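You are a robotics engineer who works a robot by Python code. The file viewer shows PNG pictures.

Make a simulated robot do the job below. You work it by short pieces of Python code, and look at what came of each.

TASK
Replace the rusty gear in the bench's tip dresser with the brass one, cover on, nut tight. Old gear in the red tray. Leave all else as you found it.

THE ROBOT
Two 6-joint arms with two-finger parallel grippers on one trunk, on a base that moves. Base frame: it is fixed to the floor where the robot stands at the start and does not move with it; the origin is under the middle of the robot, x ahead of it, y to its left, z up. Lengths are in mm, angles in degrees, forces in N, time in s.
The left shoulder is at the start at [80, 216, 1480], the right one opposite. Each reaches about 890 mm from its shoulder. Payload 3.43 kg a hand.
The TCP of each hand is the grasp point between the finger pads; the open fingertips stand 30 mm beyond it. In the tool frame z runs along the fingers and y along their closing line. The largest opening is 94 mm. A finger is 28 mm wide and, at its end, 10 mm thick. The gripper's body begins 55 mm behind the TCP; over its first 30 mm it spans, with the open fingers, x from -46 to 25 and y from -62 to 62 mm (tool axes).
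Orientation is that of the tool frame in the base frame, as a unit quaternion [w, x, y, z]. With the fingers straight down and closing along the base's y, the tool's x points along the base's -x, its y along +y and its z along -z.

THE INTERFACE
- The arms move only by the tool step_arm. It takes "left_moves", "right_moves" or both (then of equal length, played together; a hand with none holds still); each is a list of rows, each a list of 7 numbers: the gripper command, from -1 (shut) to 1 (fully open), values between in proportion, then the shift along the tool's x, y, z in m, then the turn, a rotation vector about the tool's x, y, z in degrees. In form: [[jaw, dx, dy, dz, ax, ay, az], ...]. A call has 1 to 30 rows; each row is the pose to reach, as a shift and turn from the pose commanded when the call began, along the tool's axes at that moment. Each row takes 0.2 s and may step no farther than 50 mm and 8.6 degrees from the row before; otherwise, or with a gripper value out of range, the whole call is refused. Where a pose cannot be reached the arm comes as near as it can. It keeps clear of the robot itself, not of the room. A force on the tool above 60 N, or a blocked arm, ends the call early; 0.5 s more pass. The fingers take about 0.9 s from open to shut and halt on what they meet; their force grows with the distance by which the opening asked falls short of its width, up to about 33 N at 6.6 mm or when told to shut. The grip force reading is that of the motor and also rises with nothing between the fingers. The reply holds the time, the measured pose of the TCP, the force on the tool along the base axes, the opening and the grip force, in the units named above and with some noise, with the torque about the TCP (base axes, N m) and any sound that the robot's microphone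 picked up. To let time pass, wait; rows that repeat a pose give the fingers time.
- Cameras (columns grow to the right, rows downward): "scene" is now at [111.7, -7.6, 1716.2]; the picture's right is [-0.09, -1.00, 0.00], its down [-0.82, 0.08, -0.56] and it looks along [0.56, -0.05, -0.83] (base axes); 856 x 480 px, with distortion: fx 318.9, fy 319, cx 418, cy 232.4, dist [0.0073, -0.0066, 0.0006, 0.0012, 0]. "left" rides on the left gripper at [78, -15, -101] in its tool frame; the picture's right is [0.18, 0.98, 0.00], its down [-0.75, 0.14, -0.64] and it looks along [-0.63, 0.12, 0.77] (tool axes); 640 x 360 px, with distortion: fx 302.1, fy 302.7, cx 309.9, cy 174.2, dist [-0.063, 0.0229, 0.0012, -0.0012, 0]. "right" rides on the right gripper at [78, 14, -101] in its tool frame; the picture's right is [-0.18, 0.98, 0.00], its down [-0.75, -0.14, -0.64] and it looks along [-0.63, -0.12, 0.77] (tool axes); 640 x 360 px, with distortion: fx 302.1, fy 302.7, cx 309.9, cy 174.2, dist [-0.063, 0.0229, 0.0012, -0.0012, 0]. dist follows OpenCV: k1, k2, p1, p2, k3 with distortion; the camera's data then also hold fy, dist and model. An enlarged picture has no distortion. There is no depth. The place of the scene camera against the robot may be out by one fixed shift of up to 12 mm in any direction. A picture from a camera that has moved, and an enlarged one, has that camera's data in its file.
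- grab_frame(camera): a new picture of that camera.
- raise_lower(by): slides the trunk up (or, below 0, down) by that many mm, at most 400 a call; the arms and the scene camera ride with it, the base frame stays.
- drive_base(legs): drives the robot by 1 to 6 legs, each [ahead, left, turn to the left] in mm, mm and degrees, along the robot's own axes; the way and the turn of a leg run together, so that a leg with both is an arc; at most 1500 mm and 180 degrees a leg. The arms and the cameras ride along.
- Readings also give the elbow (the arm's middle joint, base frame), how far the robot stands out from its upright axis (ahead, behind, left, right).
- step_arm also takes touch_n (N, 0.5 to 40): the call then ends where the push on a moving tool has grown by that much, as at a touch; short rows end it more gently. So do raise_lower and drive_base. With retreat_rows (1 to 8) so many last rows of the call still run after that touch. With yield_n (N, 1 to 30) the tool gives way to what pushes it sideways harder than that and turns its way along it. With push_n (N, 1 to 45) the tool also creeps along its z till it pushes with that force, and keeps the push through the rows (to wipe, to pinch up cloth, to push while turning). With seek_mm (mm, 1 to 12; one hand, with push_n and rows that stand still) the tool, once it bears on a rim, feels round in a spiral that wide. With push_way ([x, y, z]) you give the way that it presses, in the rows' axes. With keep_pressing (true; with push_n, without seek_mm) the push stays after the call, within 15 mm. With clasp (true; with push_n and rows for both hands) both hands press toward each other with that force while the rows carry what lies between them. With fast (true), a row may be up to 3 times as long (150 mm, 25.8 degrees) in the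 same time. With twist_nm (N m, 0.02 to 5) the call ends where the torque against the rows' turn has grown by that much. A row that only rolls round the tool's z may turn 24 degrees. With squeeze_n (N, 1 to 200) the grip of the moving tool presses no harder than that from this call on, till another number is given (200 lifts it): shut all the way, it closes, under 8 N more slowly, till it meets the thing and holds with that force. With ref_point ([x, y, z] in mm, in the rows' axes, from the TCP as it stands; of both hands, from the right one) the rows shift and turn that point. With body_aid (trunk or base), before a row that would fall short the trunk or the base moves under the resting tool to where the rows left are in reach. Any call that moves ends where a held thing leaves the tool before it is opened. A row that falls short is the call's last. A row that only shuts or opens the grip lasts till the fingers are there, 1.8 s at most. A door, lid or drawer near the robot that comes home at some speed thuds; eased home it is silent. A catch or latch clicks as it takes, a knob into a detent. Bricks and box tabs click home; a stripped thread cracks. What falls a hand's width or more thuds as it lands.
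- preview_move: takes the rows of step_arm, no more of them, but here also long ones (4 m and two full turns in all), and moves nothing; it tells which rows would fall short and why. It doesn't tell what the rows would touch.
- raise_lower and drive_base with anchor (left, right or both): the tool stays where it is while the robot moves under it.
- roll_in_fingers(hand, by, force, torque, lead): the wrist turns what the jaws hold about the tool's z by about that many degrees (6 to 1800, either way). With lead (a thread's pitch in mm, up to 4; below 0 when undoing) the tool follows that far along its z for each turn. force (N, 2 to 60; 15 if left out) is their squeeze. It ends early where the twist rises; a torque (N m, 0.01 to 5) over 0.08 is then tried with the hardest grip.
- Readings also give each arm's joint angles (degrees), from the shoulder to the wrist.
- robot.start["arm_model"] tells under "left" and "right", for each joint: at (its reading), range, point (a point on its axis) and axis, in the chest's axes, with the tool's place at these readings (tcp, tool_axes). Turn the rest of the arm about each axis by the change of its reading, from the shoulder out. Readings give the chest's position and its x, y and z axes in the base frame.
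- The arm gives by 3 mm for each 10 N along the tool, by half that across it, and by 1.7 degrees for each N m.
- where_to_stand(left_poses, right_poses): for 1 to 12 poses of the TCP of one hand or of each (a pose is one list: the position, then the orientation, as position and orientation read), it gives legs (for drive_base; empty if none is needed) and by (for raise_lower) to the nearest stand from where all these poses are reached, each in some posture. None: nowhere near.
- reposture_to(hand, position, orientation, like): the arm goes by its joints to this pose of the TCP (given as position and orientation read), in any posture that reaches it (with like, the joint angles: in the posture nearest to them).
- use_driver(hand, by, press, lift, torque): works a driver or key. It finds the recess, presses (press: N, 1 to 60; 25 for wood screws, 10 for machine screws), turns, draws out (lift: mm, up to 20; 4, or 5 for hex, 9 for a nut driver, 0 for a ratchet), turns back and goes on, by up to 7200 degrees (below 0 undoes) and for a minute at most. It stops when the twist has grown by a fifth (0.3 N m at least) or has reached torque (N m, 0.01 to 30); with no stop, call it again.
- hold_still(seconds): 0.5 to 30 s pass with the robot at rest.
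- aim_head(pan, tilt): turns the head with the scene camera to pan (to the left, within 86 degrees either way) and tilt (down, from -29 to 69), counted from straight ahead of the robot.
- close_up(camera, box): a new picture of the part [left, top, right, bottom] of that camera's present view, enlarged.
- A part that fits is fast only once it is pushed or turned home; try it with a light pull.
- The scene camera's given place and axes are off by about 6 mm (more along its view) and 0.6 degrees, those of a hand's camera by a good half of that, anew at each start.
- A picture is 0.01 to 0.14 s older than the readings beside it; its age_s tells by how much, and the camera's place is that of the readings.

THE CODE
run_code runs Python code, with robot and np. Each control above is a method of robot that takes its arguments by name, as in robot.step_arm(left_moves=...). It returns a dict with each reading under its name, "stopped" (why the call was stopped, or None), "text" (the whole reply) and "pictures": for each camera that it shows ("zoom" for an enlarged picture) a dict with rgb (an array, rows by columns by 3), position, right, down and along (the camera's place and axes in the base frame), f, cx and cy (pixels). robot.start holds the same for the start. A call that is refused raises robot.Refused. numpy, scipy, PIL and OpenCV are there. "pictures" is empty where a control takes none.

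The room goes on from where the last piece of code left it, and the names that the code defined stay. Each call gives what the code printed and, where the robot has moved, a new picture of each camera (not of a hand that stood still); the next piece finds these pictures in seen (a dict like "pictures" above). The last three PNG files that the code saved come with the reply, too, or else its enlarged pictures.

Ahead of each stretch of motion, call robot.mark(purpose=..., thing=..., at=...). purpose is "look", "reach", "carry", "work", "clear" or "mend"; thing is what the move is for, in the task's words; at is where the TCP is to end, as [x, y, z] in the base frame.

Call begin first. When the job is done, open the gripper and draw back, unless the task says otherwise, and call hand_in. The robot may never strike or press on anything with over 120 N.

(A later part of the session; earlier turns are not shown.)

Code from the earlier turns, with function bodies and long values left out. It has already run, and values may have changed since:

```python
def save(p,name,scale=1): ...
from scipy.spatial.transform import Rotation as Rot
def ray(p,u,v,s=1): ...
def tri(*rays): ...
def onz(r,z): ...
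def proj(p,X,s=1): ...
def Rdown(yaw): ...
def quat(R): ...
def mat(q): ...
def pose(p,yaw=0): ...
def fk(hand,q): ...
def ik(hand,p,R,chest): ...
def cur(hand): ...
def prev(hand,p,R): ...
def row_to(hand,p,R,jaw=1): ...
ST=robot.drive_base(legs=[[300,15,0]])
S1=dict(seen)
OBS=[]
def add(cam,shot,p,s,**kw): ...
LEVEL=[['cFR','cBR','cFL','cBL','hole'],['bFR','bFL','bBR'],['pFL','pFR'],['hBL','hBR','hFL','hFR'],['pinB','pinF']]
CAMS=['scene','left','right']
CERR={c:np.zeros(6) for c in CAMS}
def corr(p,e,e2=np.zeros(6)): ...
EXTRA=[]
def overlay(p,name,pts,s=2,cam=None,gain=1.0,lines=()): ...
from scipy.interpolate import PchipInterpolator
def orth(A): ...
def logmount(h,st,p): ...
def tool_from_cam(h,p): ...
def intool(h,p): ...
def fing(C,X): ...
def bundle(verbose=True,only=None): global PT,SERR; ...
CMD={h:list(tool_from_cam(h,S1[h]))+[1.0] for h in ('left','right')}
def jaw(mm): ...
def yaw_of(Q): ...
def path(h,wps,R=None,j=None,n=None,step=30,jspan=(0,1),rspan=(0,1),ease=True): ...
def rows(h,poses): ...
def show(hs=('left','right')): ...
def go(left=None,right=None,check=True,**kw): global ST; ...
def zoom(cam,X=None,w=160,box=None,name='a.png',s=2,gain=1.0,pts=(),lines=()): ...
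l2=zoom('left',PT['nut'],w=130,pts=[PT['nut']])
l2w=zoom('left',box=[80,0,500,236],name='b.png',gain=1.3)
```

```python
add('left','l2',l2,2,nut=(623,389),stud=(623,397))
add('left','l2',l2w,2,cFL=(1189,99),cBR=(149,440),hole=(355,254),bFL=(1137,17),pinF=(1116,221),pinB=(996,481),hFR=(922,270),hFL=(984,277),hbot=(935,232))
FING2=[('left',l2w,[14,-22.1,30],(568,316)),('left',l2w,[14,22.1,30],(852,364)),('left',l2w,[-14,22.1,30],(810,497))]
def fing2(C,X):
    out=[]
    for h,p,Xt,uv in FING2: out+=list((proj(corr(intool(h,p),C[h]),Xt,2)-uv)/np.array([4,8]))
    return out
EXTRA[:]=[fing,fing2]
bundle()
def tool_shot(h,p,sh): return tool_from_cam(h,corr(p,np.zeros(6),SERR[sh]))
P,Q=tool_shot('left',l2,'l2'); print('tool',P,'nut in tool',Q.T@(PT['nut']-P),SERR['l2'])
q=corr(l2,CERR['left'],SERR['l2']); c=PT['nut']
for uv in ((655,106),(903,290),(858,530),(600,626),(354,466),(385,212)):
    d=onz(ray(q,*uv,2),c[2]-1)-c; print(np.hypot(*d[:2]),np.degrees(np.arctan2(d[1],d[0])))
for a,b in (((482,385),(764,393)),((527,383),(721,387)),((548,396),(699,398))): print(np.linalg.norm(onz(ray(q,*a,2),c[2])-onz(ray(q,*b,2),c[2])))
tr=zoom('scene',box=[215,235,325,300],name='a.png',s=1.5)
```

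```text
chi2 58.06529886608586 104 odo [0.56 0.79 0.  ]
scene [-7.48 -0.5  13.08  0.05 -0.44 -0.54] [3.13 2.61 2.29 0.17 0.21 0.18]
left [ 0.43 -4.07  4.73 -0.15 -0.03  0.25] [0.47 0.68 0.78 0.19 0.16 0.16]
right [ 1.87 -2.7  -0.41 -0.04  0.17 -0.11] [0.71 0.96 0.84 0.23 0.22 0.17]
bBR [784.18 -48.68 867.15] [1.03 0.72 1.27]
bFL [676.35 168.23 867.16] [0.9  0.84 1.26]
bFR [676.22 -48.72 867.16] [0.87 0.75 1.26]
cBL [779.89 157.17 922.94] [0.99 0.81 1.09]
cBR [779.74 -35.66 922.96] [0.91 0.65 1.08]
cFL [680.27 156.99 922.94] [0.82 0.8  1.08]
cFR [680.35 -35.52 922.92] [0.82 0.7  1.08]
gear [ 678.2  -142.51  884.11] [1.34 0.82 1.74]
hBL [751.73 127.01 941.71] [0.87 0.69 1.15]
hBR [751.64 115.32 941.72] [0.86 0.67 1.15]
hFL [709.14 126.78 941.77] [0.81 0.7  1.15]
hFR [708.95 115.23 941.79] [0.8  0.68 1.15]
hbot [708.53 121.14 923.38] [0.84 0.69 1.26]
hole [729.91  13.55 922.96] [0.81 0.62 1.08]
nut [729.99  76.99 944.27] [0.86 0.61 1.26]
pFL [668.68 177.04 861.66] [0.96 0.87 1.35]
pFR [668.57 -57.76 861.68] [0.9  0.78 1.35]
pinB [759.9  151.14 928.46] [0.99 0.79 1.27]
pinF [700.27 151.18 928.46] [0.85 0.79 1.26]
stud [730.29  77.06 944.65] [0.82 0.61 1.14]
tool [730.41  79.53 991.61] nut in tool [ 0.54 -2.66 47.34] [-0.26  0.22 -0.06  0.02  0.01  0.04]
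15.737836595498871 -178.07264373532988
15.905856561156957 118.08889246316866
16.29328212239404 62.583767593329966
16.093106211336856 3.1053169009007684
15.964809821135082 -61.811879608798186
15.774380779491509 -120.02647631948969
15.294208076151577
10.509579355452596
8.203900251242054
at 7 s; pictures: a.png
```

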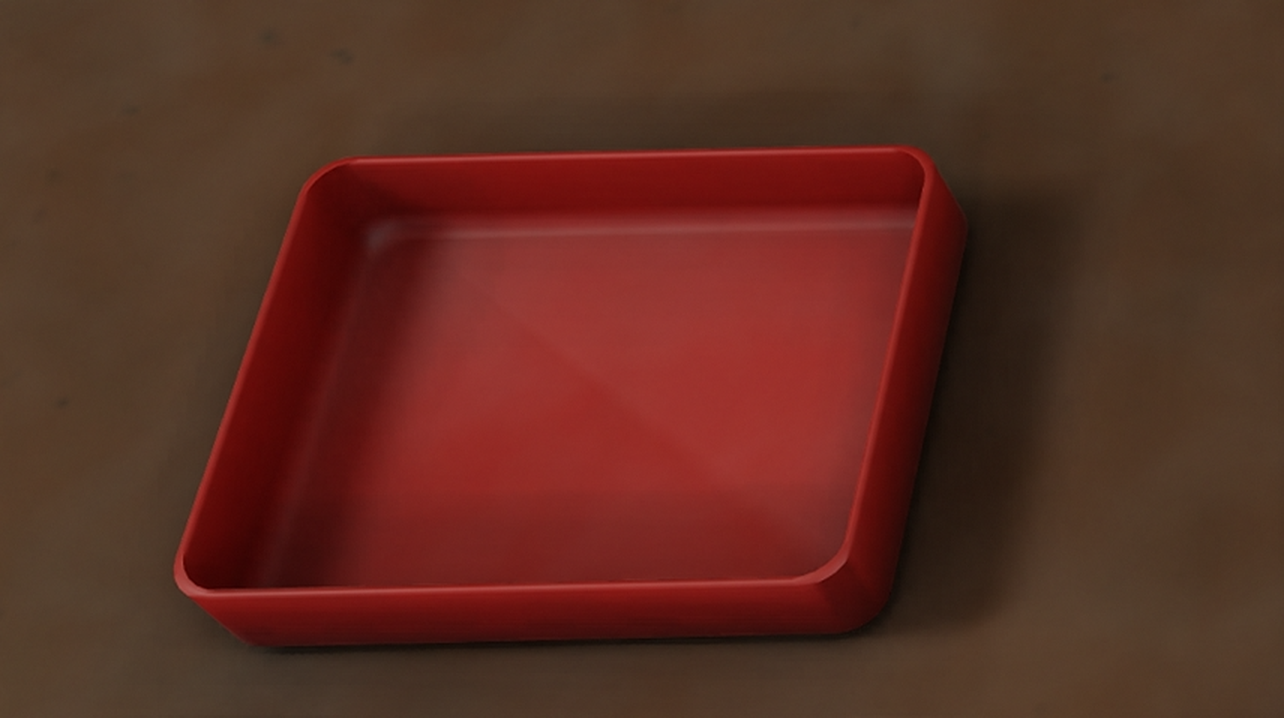

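```python
print(Q[:,2]*57.3,yaw_of(Q))
CMD['left'][0]=P.copy()
robot.mark(purpose='reach',thing='nut',at=[730.1,77,959.5])
go(left=path('left',[[730.1,77.2,978],[730.1,77,959.5]],R=Rdown(0),j=jaw(40),n=5))
l3=zoom('left',PT['nut'],w=150,pts=[PT['nut']])
P,Q=tool_from_cam('left',l3); print(P,Q[:,2]*57.3,yaw_of(Q))
```

```text
[  0.25   0.13 -57.3 ] -1.8567898214299114
t 8.0 stopped: None chest [307.0, 14.6, 1479.1]
left [729.8, 76.4, 958.7] cmd [730.1  77.  959.5] yaw -0.2 z [0.   0.11] F [0.0, 1.2, -0.2] T [-0.01, 0.03, 0.02] open 41.1 grip 0.0 q [-23.9, 3.3, 0.0, 101.2, -0.2, -104.6, 23.9]
   left joints allow a turn about the tool's z of : [190.0, -140.0]
[729.93  76.47 958.36] [ -0.08   0.25 -57.3 ] -0.2768982850596038
at 8 s; pictures: scene, left, a.png
```

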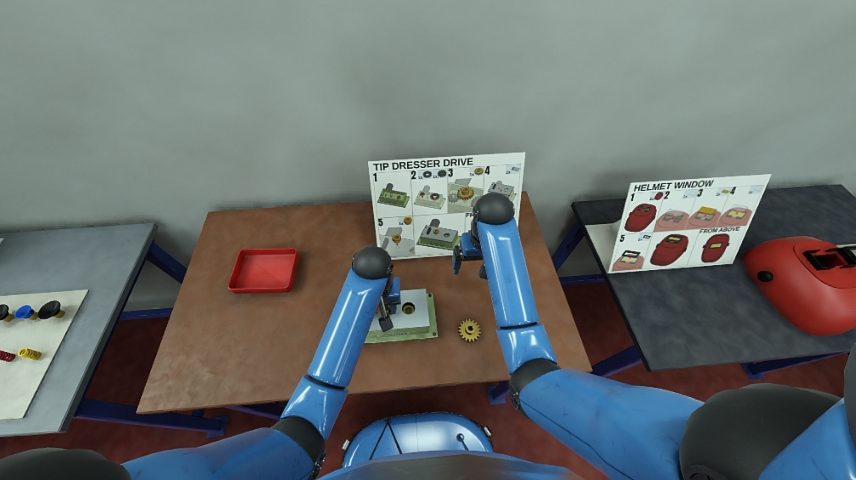

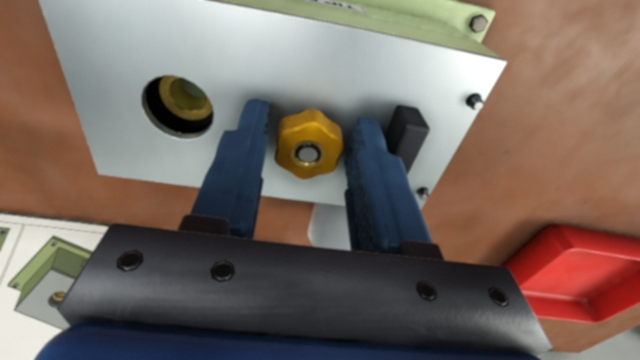

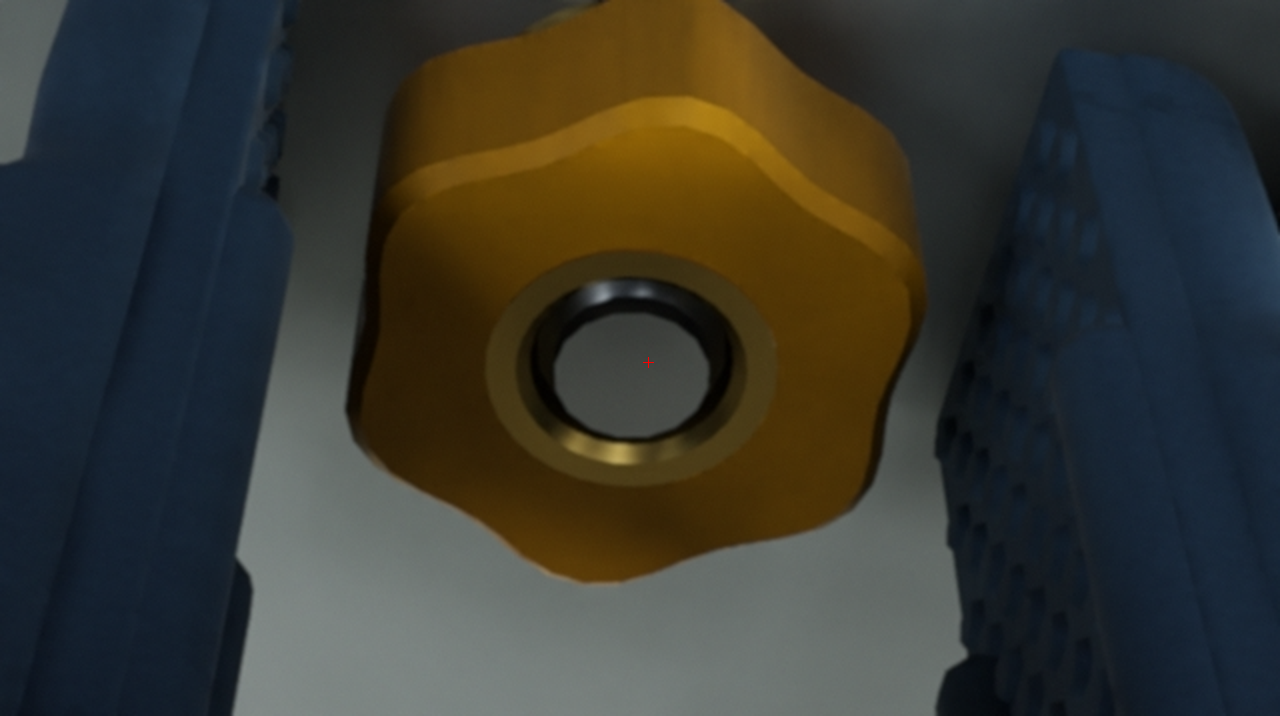

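```python
def circ_tool(h,p,c,a,b,D,s=2):
    q=corr(intool(h,p),CERR[h]); z=15.
    for _ in range(4):
        d=np.linalg.norm(onz(ray(q,*a,s),z)-onz(ray(q,*b,s),z)); z=q['position'][2]+(z-q['position'][2])*D/d
    return onz(ray(q,*c,s),z)
print('nut in tool',circ_tool('left',l3,(631,367),(486,362),(777,373),15.29), onz(ray(corr(intool('left',l3),CERR['left']),631,367,2),14.5))
robot.mark(purpose='work',thing='nut',at=[730,77,962])
ST=robot.roll_in_fingers(hand='left',by=-720,force=25,torque=1.5,lead=-1.5)
print(ST['text'])
l4=zoom('left',PT['nut'],w=150,pts=[PT['nut']])
```

```text
nut in tool [-0.5  -0.38 14.07] [-0.8  -0.33 14.5 ]
time_s: 42.5
left_position: [728.1, 77.2, 962.3]
left_orientation: [-0.004, 0.001, 1.0, 0.003]
left_contact_force: [0.3, -0.3, 0.6]
left_mean force: [0.93, 0.06, -1.2]
left_torque: [-0.02, -0.01, 0.03]
left_opening: 47.9
left_gripper_force: 0.0
left_joint angles: [-24.1, 3.4, 0.0, 101.6, -0.2, -105.5, 24.1]
left_elbow: [440.3, 206.7, 1122.5]
right_position: [799.0, -165.7, 1013.3]
right_orientation: [0.001, 0.0, 1.0, -0.001]
right_contact_force: [-0.6, -0.8, 0.1]
right_mean force: [-0.06, -0.1, -0.21]
right_torque: [0.0, -0.04, 0.04]
right_opening: 94.0
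right_gripper_force: 0.1
right_joint angles: [-5.2, 11.1, 0.0, 101.2, -0.1, -112.2, 5.1]
right_elbow: [491.5, -191.4, 1133.7]
trunk travel left (down, up): [-812.0, 28.0]
robot x, y, heading: [307.4, 14.3, -0.2]
stands out: [538.0, 374.0, 316.0, 312.0]
chest position: [306.5, 14.6, 1479.1]
chest axes: [[1.0, -0.003, 0.0001], [0.003, 1.0, 0.0], [-0.0001, 0.0, 1.0]]
head pan, tilt: [-5.4, 55.6]
fingers rolled: -720.0
strokes: 6
at 42 s; pictures: scene, left, a.png
```

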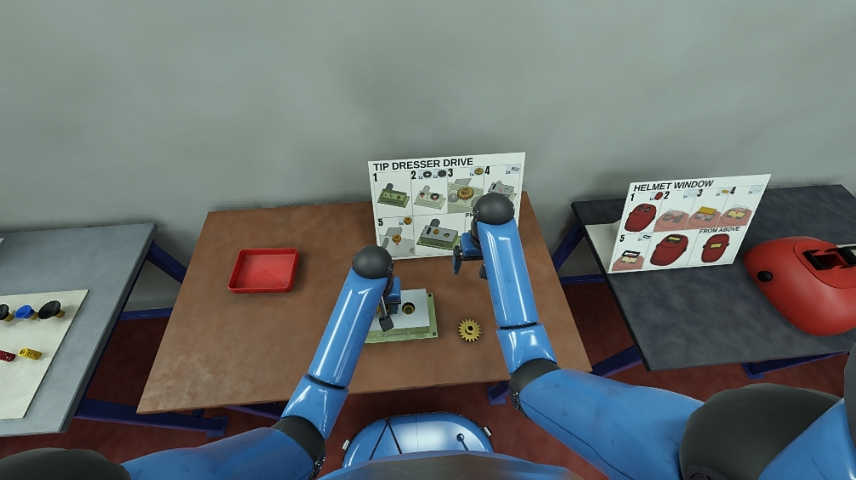

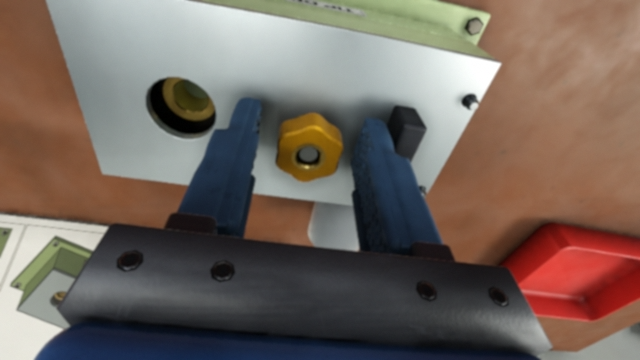

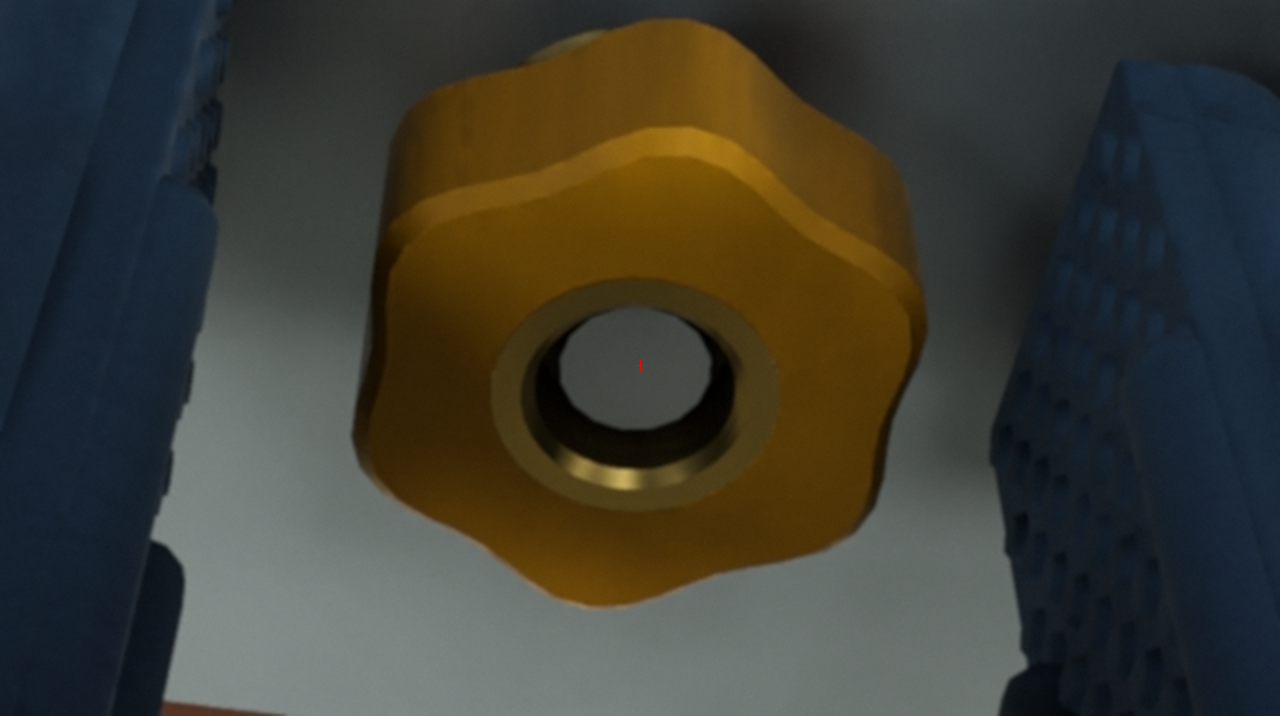

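```python
print('nut in tool',circ_tool('left',l4,(635,394),(491,389),(779,400),15.29))
robot.mark(purpose='work',thing='nut',at=[730,77,970])
ST=robot.roll_in_fingers(hand='left',by=-1800,force=20,lead=-1.5)
show(('left',))
l5=zoom('left',PT['nut']+[0,0,8],w=170,pts=[PT['nut']])
```

```text
nut in tool [-2.35  0.17 14.27]
t 76.9 stopped: it has come off its thread and is still held chest [307.0, 14.7, 1479.0]
left [727.1, 76.8, 969.8] cmd [730.1  77.  959.5] yaw 120.1 z [-0.64 -0.42] F [-0.1, -0.2, 0.3] T [0.0, 0.0, 0.0] open 31.0 grip 18.2 q [-23.7, 3.6, 0.0, 102.8, 0.6, -106.7, 144.1]
   fingers rolled : -840.0
   strokes : 6
at 77 s; pictures: scene, left, a.png
```

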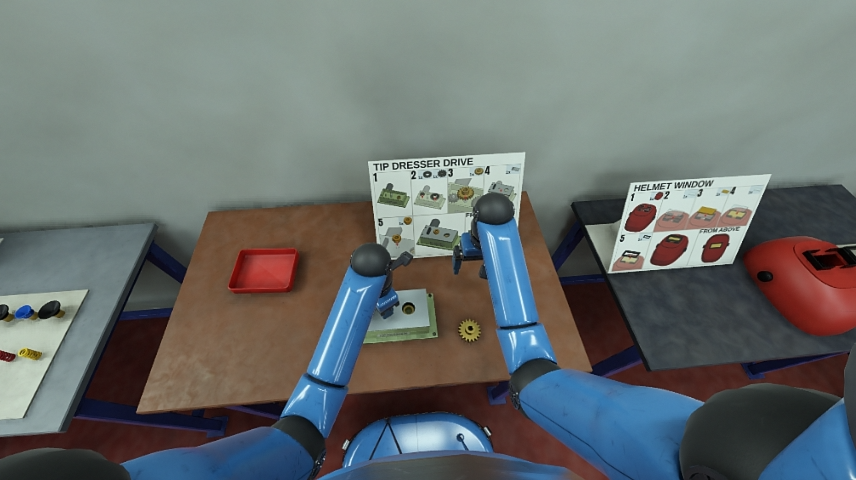

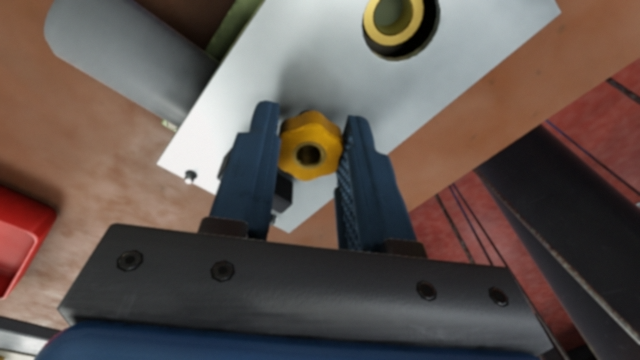

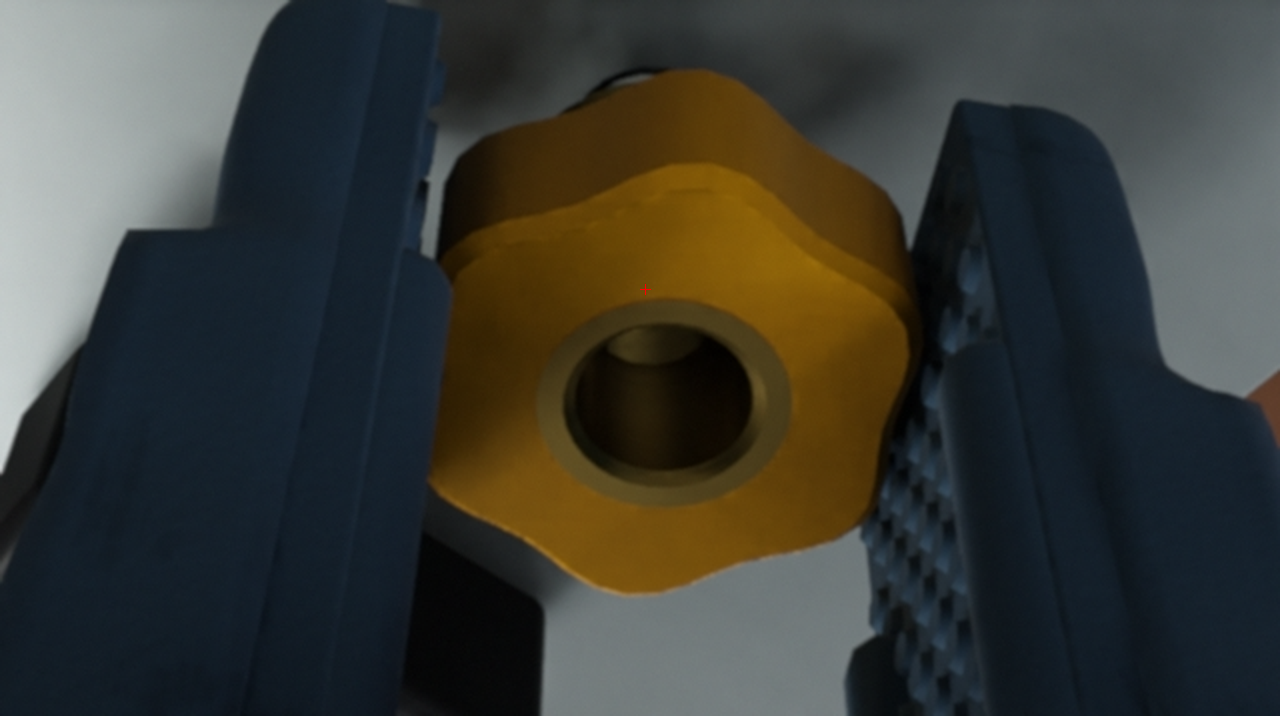

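```python
print('nut in tool',circ_tool('left',l5,(664,402),(538,398),(791,407),15.29))
P,Q=tool_from_cam('left',l5); print(P,Q[:,2]*57.3,yaw_of(Q))
names=['cBL','cFL','cFR','hole','pinB','pinF']
l5w=zoom('left',box=[140,0,580,247],name='b.png',gain=1.0,pts=[PT[n] for n in names])
print({n:proj(corr(l5w,CERR['left']),PT[n],2) for n in names})
```

```text
nut in tool [-1.83  0.4  15.08]
[729.28  76.63 968.46] [ -0.56  -0.43 -57.3 ] 119.98268027468113
{'cBL': array([ 51.28, 474.39]), 'cFL': array([428.96, 667.68]), 'cFR': array([1221.77,   25.53]), 'hole': array([749.1 ,  66.17]), 'pinB': array([145.82, 520.97]), 'pinF': array([377.12, 640.1 ])}
at 77 s; pictures: b.png
```

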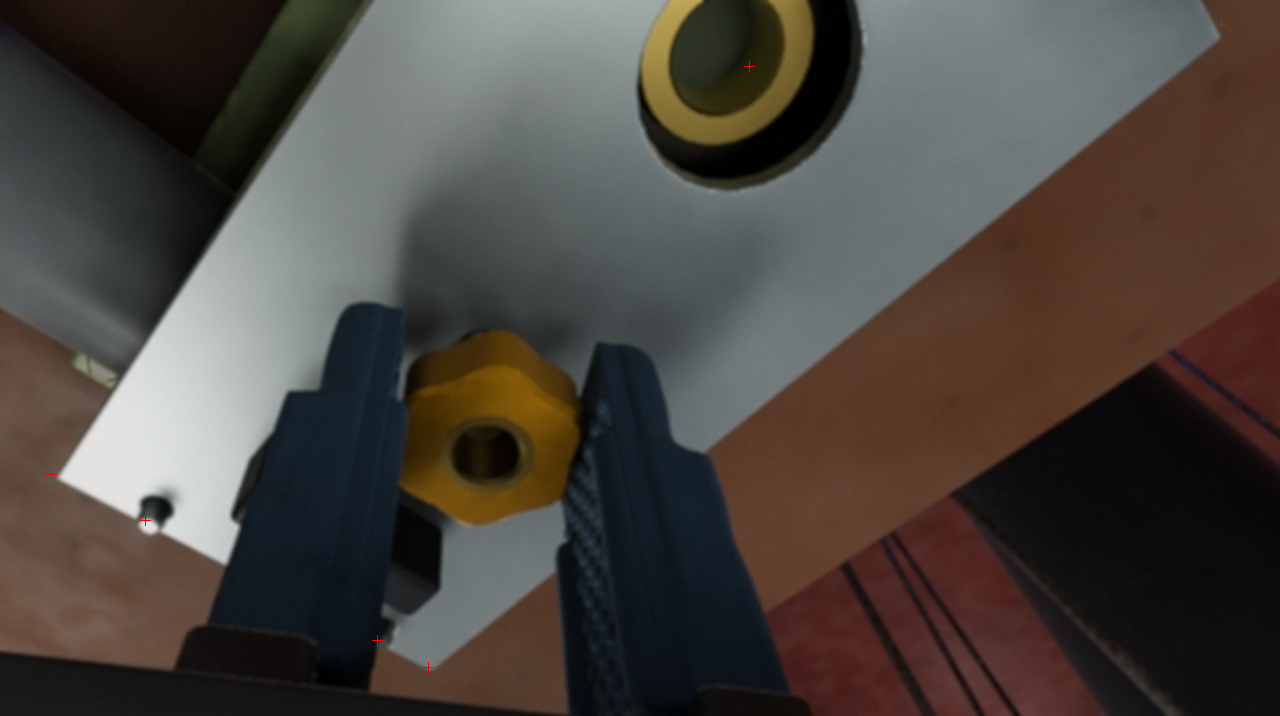

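```python
add('left','l5',l5w,2,cBL=(58,479),cFL=(431,671),cFR=(1221,37),pinB=(149,527))
bundle(only=['nut','stud','hBL','hFR','cFL','pFL','gear'])
P,Q=tool_shot('left',l5w,'l5'); print(P,Q[:,2]*57.3,'stud in tool',Q.T@(PT['stud']-P))
CMD['left']=[P.copy(),Q.copy(),-1.]
HC=np.mean([PT[n] for n in ('hBL','hBR','hFL','hFR')],0); print(HC)
NUT=np.array([720,295.])
Lpath=path('left',[P+[0,0,14],P+[0,0,29],[728,120,1007],[722,255,975],[*NUT,925],[*NUT,903]],R=Rdown(0),n=28,rspan=(0.1,0.92))
Rpath=path('right',[[765,-30,1008],[738,85,1000],[HC[0],HC[1],992]],R=Rdown(0),j=jaw(34),n=18)
Rpath=[tuple(CMD['right'])]*10+Rpath
robot.mark(purpose='carry',thing='nut',at=[*NUT,892])
go(left=Lpath,right=Rpath)
l6=zoom('left',box=[220,95,390,191])
r6=zoom('right',box=[60,0,560,281],name='b.png',gain=1.2,pts=[PT[n] for n in ('stud','hFL','hFR','hBL','hBR','pinF','pinB','cFL','cBL','cBR','hole')])
```

```text
chi2 61.03421161386042 112 odo [0.63 0.78 0.  ]
scene [-8.07 -0.35 13.37  0.03 -0.41 -0.54] [3.06 2.52 2.25 0.17 0.2  0.18]
left [ 0.45 -4.29  4.28 -0.16 -0.03  0.24] [0.46 0.63 0.68 0.16 0.15 0.16]
right [ 1.72 -2.7  -0.66 -0.01  0.23 -0.13] [0.69 0.96 0.81 0.23 0.21 0.16]
cFL [679.69 156.96 923.35] [0.58 0.64 0.93]
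gear [ 677.63 -142.25  884.51] [1.24 0.74 1.66]
hBL [751.05 127.   942.11] [0.58 0.57 1.04]
hFR [708.33 115.24 942.19] [0.55 0.55 1.03]
nut [729.35  77.05 944.66] [0.62 0.5  1.16]
pFL [668.09 176.96 862.13] [0.75 0.71 1.18]
stud [729.65  77.12 945.04] [0.57 0.49 1.03]
[729.58  76.43 968.42] [ -0.54  -0.43 -57.3 ] stud in tool [-0.61 -0.69 23.37]
[729.72 121.09 942.15]
t 83.0 stopped: None chest [306.9, 14.9, 1479.0]
left [718.7, 296.5, 905.9] cmd [720. 295. 903.] yaw 0.3 z [ 0.11 -0.11] F [-0.4, -0.3, -0.9] T [-0.02, -0.02, -0.01] open 30.8 grip 31.4 q [11.6, -3.2, 0.0, 98.9, 0.1, -95.6, -11.0]
right [729.4, 121.5, 990.9] cmd [729.72 121.09 992.  ] yaw -0.2 z [0. 0.] F [0.3, -0.3, -0.2] T [0.03, -0.02, -0.03] open 35.7 grip 0.0 q [-43.3, 19.2, 0.0, 85.6, 0.1, -104.9, 43.4]
   left joints allow a turn about the tool's z of : [160.0, -180.0]
   right joints allow a turn about the tool's z of : [120.0, -210.0]
at 83 s; pictures: scene, right, left, a.png, b.png
```

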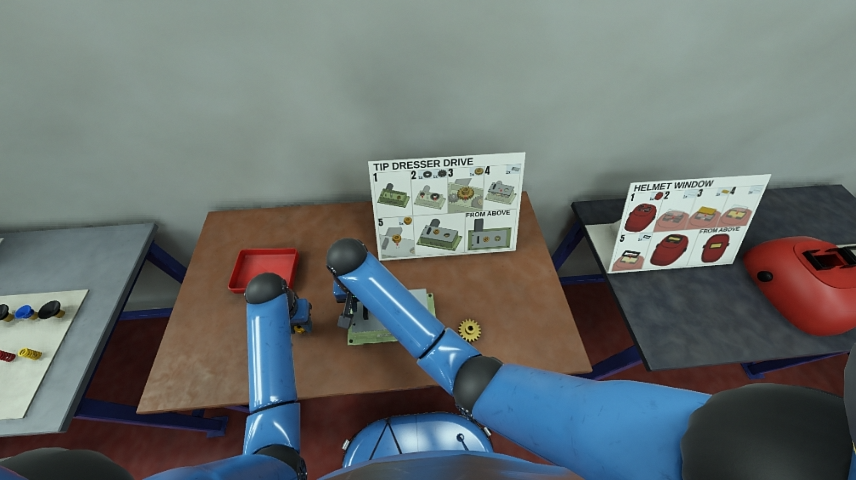

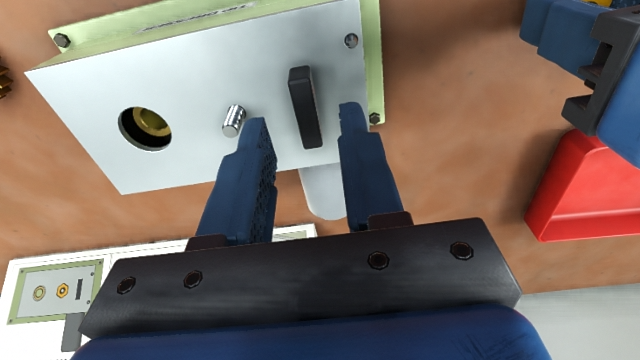

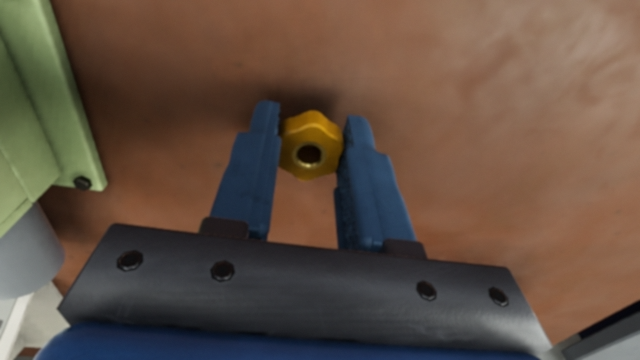

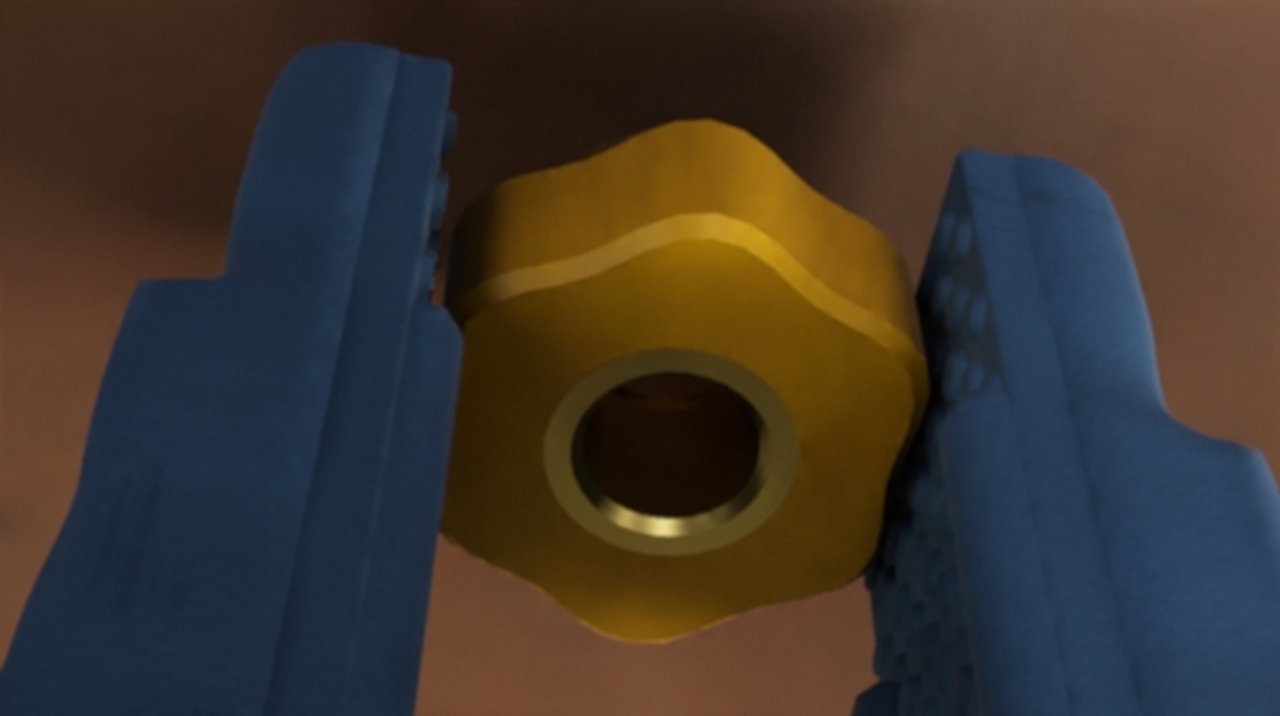

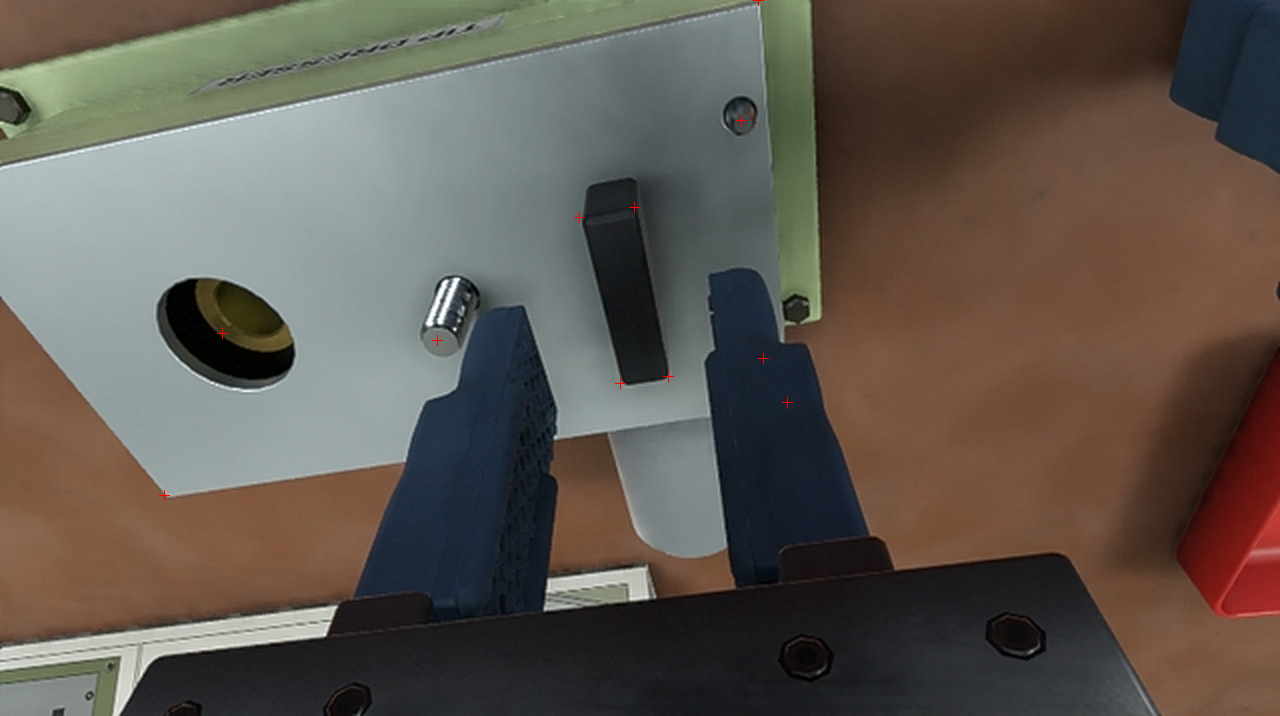

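```python
print('nut in tool',circ_tool('left',l6,(671,452),(544,448),(798,457),15.29),tool_from_cam('left',l6)[0])
add('right','r6',r6,2,stud=(440,341),cFL=(759,4),cBR=(168,496),hole=(226,333),pinF=(741,123),hFR=(583,218),hFL=(637,210),hBR=(622,384),hBL=(669,378),bBL=(797,310))
add('left','l6',seen['left'],1,bBL=(82,183))
robot.mark(purpose='carry',thing='nut',at=[*NUT,892])
go(left=path('left',[[*NUT,885]],n=9,ease=False),touch_n=3)
l7=zoom('left',box=[220,95,390,191]); print(tool_from_cam('left',l7)[0])
```

```text
nut in tool [-0.63  0.2  13.67] [718.21 295.07 904.38]
t 85.1 stopped: stopped in row 8 (left hand): the force on the tool changed by as much as was asked; the commanded pose now lies on the row's line, as far along as the tool got chest [306.9, 14.8, 1479.0]
left [717.3, 295.8, 891.2] cmd [717.3 295.8 891.2] yaw 0.3 z [ 0.11 -0.11] F [-0.8, -0.3, 0.8] T [0.01, 0.06, -0.01] open 30.8 grip 31.5 q [11.5, -3.0, 0.0, 96.3, 0.1, -93.2, -10.9]
   left joints allow a turn about the tool's z of : [160.0, -180.0]
   stopped in row 8 (left hand) : the force on the tool changed by as much as was asked; the commanded pose now lies on the row's line, as far along as the tool got
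[717.27 295.32 891.  ]
at 85 s; pictures: scene, left, a.png
```

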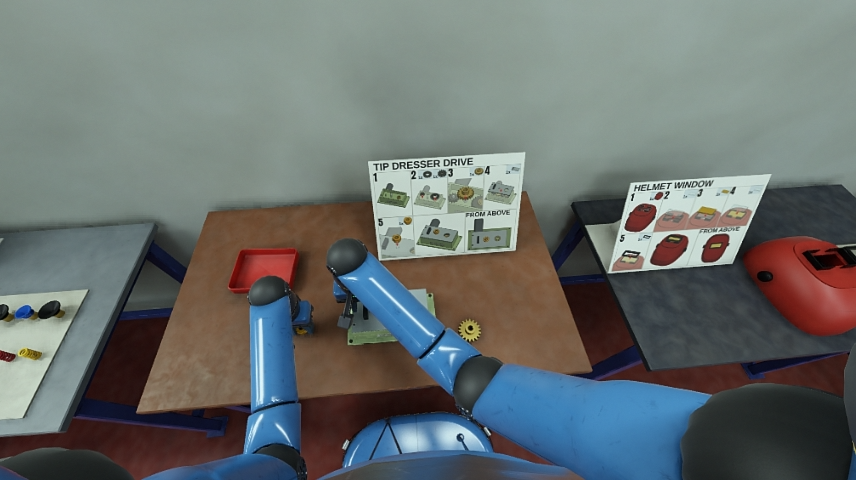

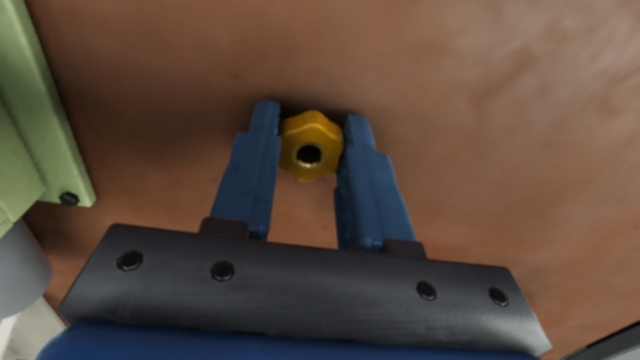

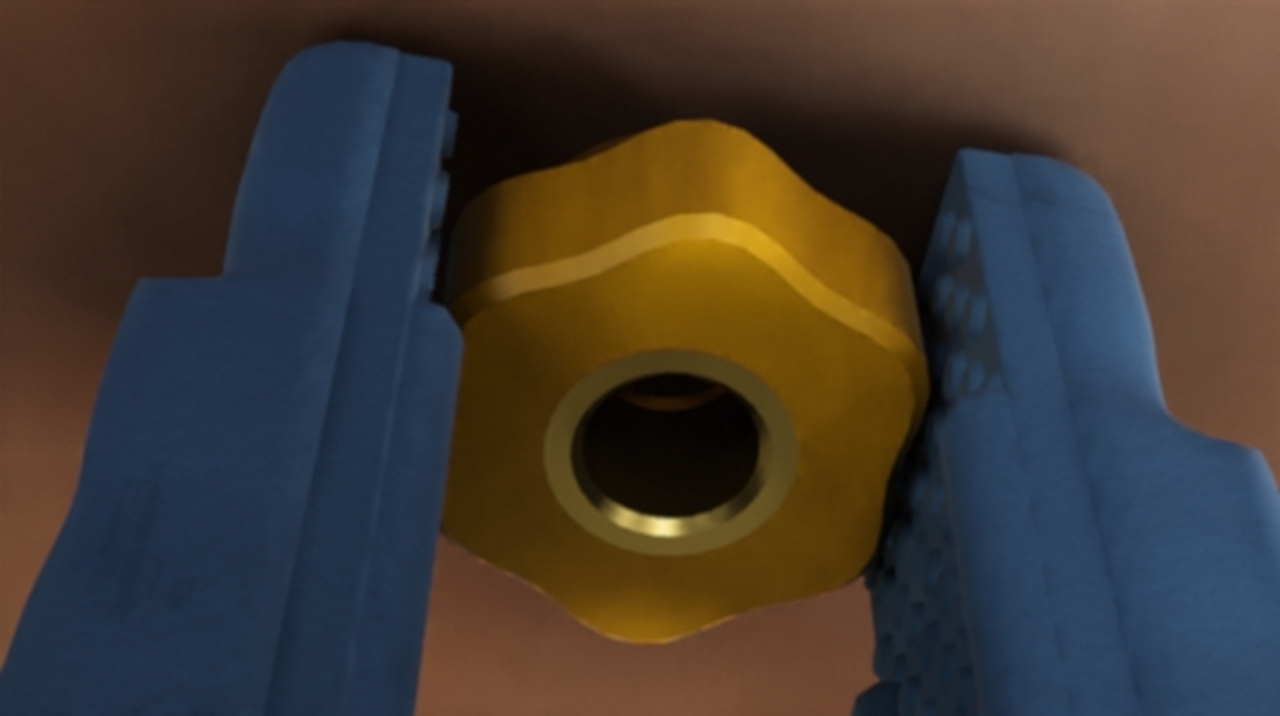

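```python
NUTP=np.array([717.3,295.4,891.1])
bundle(only=['stud','hBL','hFR','cFL','gear'])
HC=np.mean([PT[n] for n in ('hBL','hBR','hFL','hFR')],0)
P,Q=tool_shot('right',r6,'r6'); print(P,Q[:,2]*57.3,yaw_of(Q),'handle in tool',Q.T@(HC-P))
d=PT['cBL']+PT['cFL']-PT['cBR']-PT['cFR']; print('dresser yaw',np.degrees(np.arctan2(-d[0],d[1])))
CMD['right'][0]=P.copy()
p0,Q0,_=CMD['left']
Lpath=[(p0,Q0,jaw(44))]
sv=CMD['left'][2]; CMD['left'][2]=jaw(44); Lpath+=path('left',[p0+[0,0,35],[719,290,985]],n=6); CMD['left'][2]=sv
Rpath=[tuple(CMD['right'])]+path('right',[[HC[0],HC[1],975],[HC[0],HC[1],956.3]],j=jaw(26),n=6)
robot.mark(purpose='reach',thing='cover',at=[HC[0],HC[1],956.3])
go(left=Lpath,right=Rpath)
r7=zoom('right',box=[160,20,460,189],name='b.png',gain=1.4,pts=[PT[n] for n in ('stud','hFL','hFR','hBL','hBR','pinF','pinB','cFL','cBL','cBR','hole')])
print(tool_from_cam('right',r7)[0])
```

```text
chi2 68.10272333709167 131 odo [0.56 0.76 0.  ]
scene [-8.81 -0.37 13.68  0.02 -0.37 -0.57] [2.92 2.47 2.04 0.17 0.19 0.15]
left [ 0.45 -4.28  4.55 -0.15 -0.02  0.21] [0.42 0.61 0.63 0.16 0.13 0.13]
right [ 1.92 -2.5  -0.98  0.07  0.16 -0.19] [0.56 0.83 0.68 0.2  0.16 0.13]
cFL [679.61 156.91 923.06] [0.47 0.51 0.81]
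gear [ 677.65 -142.28  884.23] [1.1  0.67 1.47]
hBL [751.09 127.04 941.63] [0.52 0.45 0.89]
hFR [708.36 115.33 941.69] [0.48 0.44 0.88]
stud [729.59  77.16 944.74] [0.52 0.41 0.9 ]
[729.8  121.26 990.22] [ -0.01  -0.03 -57.3 ] -0.21863262430021907 handle in tool [ 0.04 -0.08 48.56]
dresser yaw 0.04319847681937652
t 87.4 stopped: None chest [306.8, 14.7, 1479.0]
left [719.9, 290.9, 985.5] cmd [719. 290. 985.] yaw -0.1 z [ 0.11 -0.11] F [-0.1, 0.1, -1.0] T [0.02, 0.04, 0.0] open 43.7 grip 0.0 q [10.5, -1.6, 0.0, 111.6, 0.1, -109.9, -10.4]
right [729.1, 121.3, 956.4] cmd [729.75 121.15 956.3 ] yaw -0.2 z [-0.11  0.  ] F [0.1, 0.3, 0.1] T [-0.03, -0.03, -0.01] open 26.7 grip 0.1 q [-43.3, 18.8, 0.0, 80.2, 0.1, -99.2, 43.4]
   left joints allow a turn about the tool's z of : [160.0, -180.0]
   right joints allow a turn about the tool's z of : [120.0, -210.0]
[730.72 121.33 957.3 ]
at 87 s; pictures: scene, right, left, b.png
```

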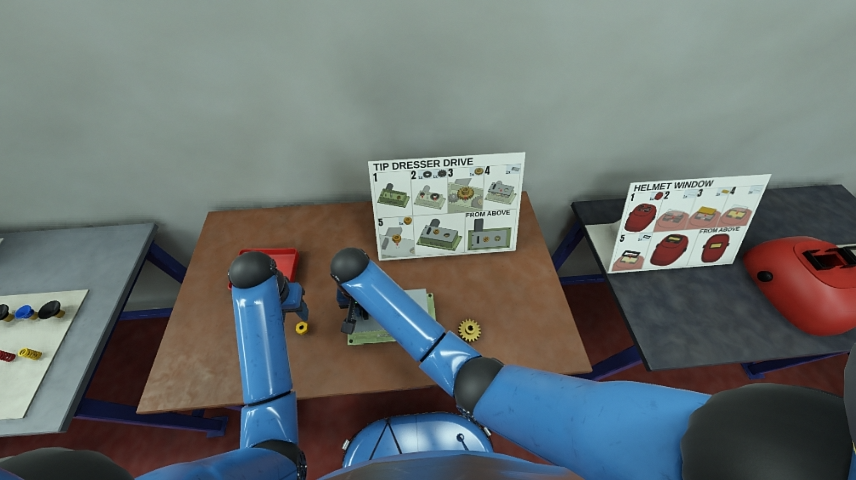

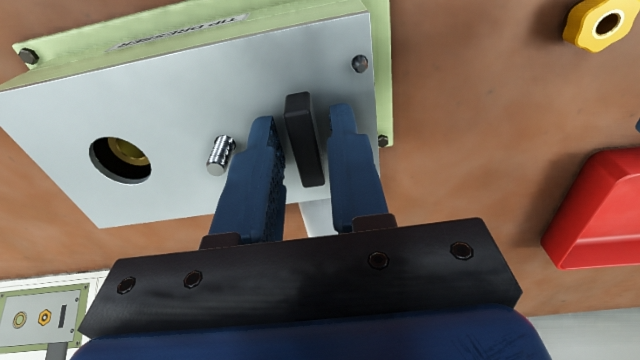

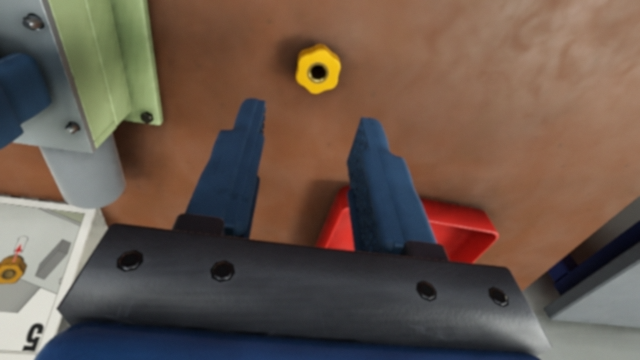

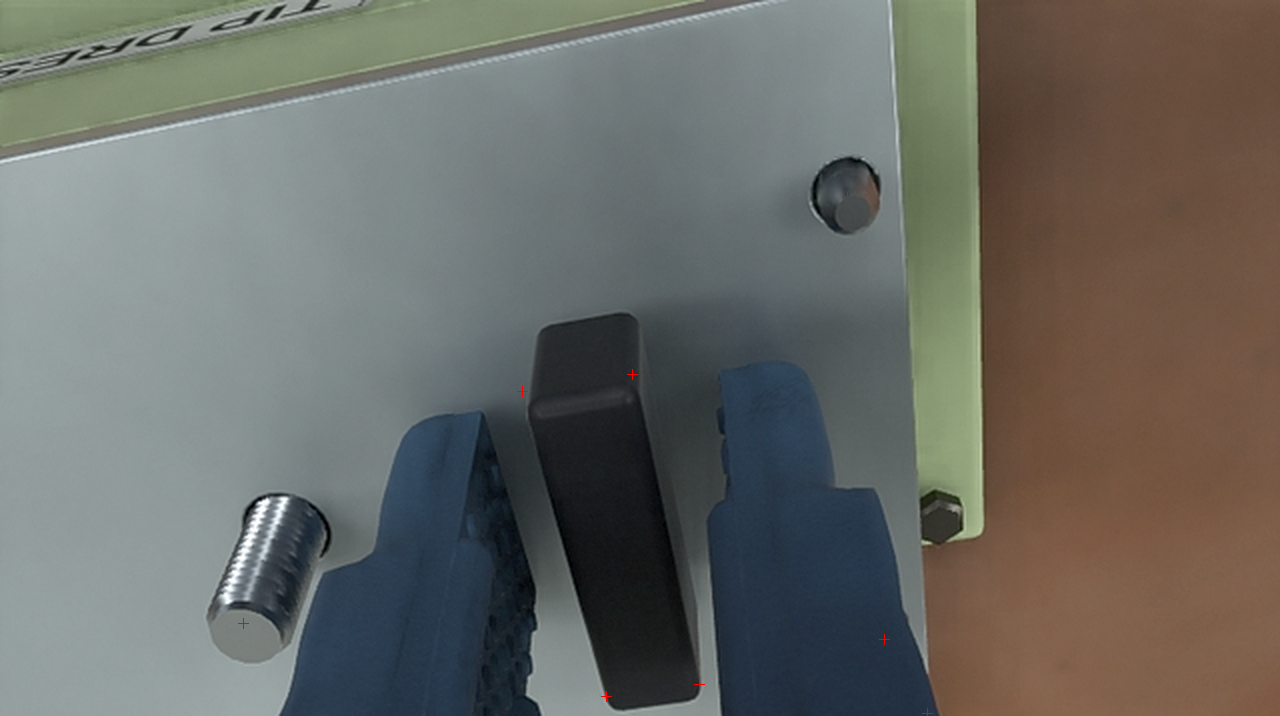

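```python
robot.mark(purpose='reach',thing='cover',at=[HC[0],HC[1],956.3])
p0,Q0,_=CMD['right']
go(right=[(p0,Q0,-1.)],squeeze_n=200)
COV=(p0.copy(),Q0.copy())
r8=zoom('right',box=[160,20,460,189],name='b.png',gain=1.4)
r8w=zoom('right',box=[0,0,440,247],name='a.png',gain=1.2)
r8f=robot.grab_frame(camera='right')['pictures']['right']
l8=zoom('left',box=[0,0,300,169],name='c.png',gain=1.2)
print(tool_from_cam('right',r8)[0],ST['right_joint angles'])
```

```text
t 88.2 stopped: None chest [308.0, 15.2, 1479.2]
right [729.2, 121.2, 956.4] cmd [729.75 121.15 956.3 ] yaw -0.1 z [0. 0.] F [-1.4, 1.8, -0.1] T [0.01, -0.11, 0.04] open 11.8 grip 32.9 q [-43.2, 18.7, 0.0, 80.4, 0.1, -99.1, 43.3]
   left_mean force : [-0.36, -0.05, 0.19]
   right_mean force : [-0.09, 0.92, 0.13]
   right joints allow a turn about the tool's z of : [120.0, -210.0]
[730.43 120.52 957.77] [-43.2, 18.7, 0.0, 80.4, 0.1, -99.1, 43.3]
at 88 s; pictures: scene, right, b.png, a.png, c.png
```

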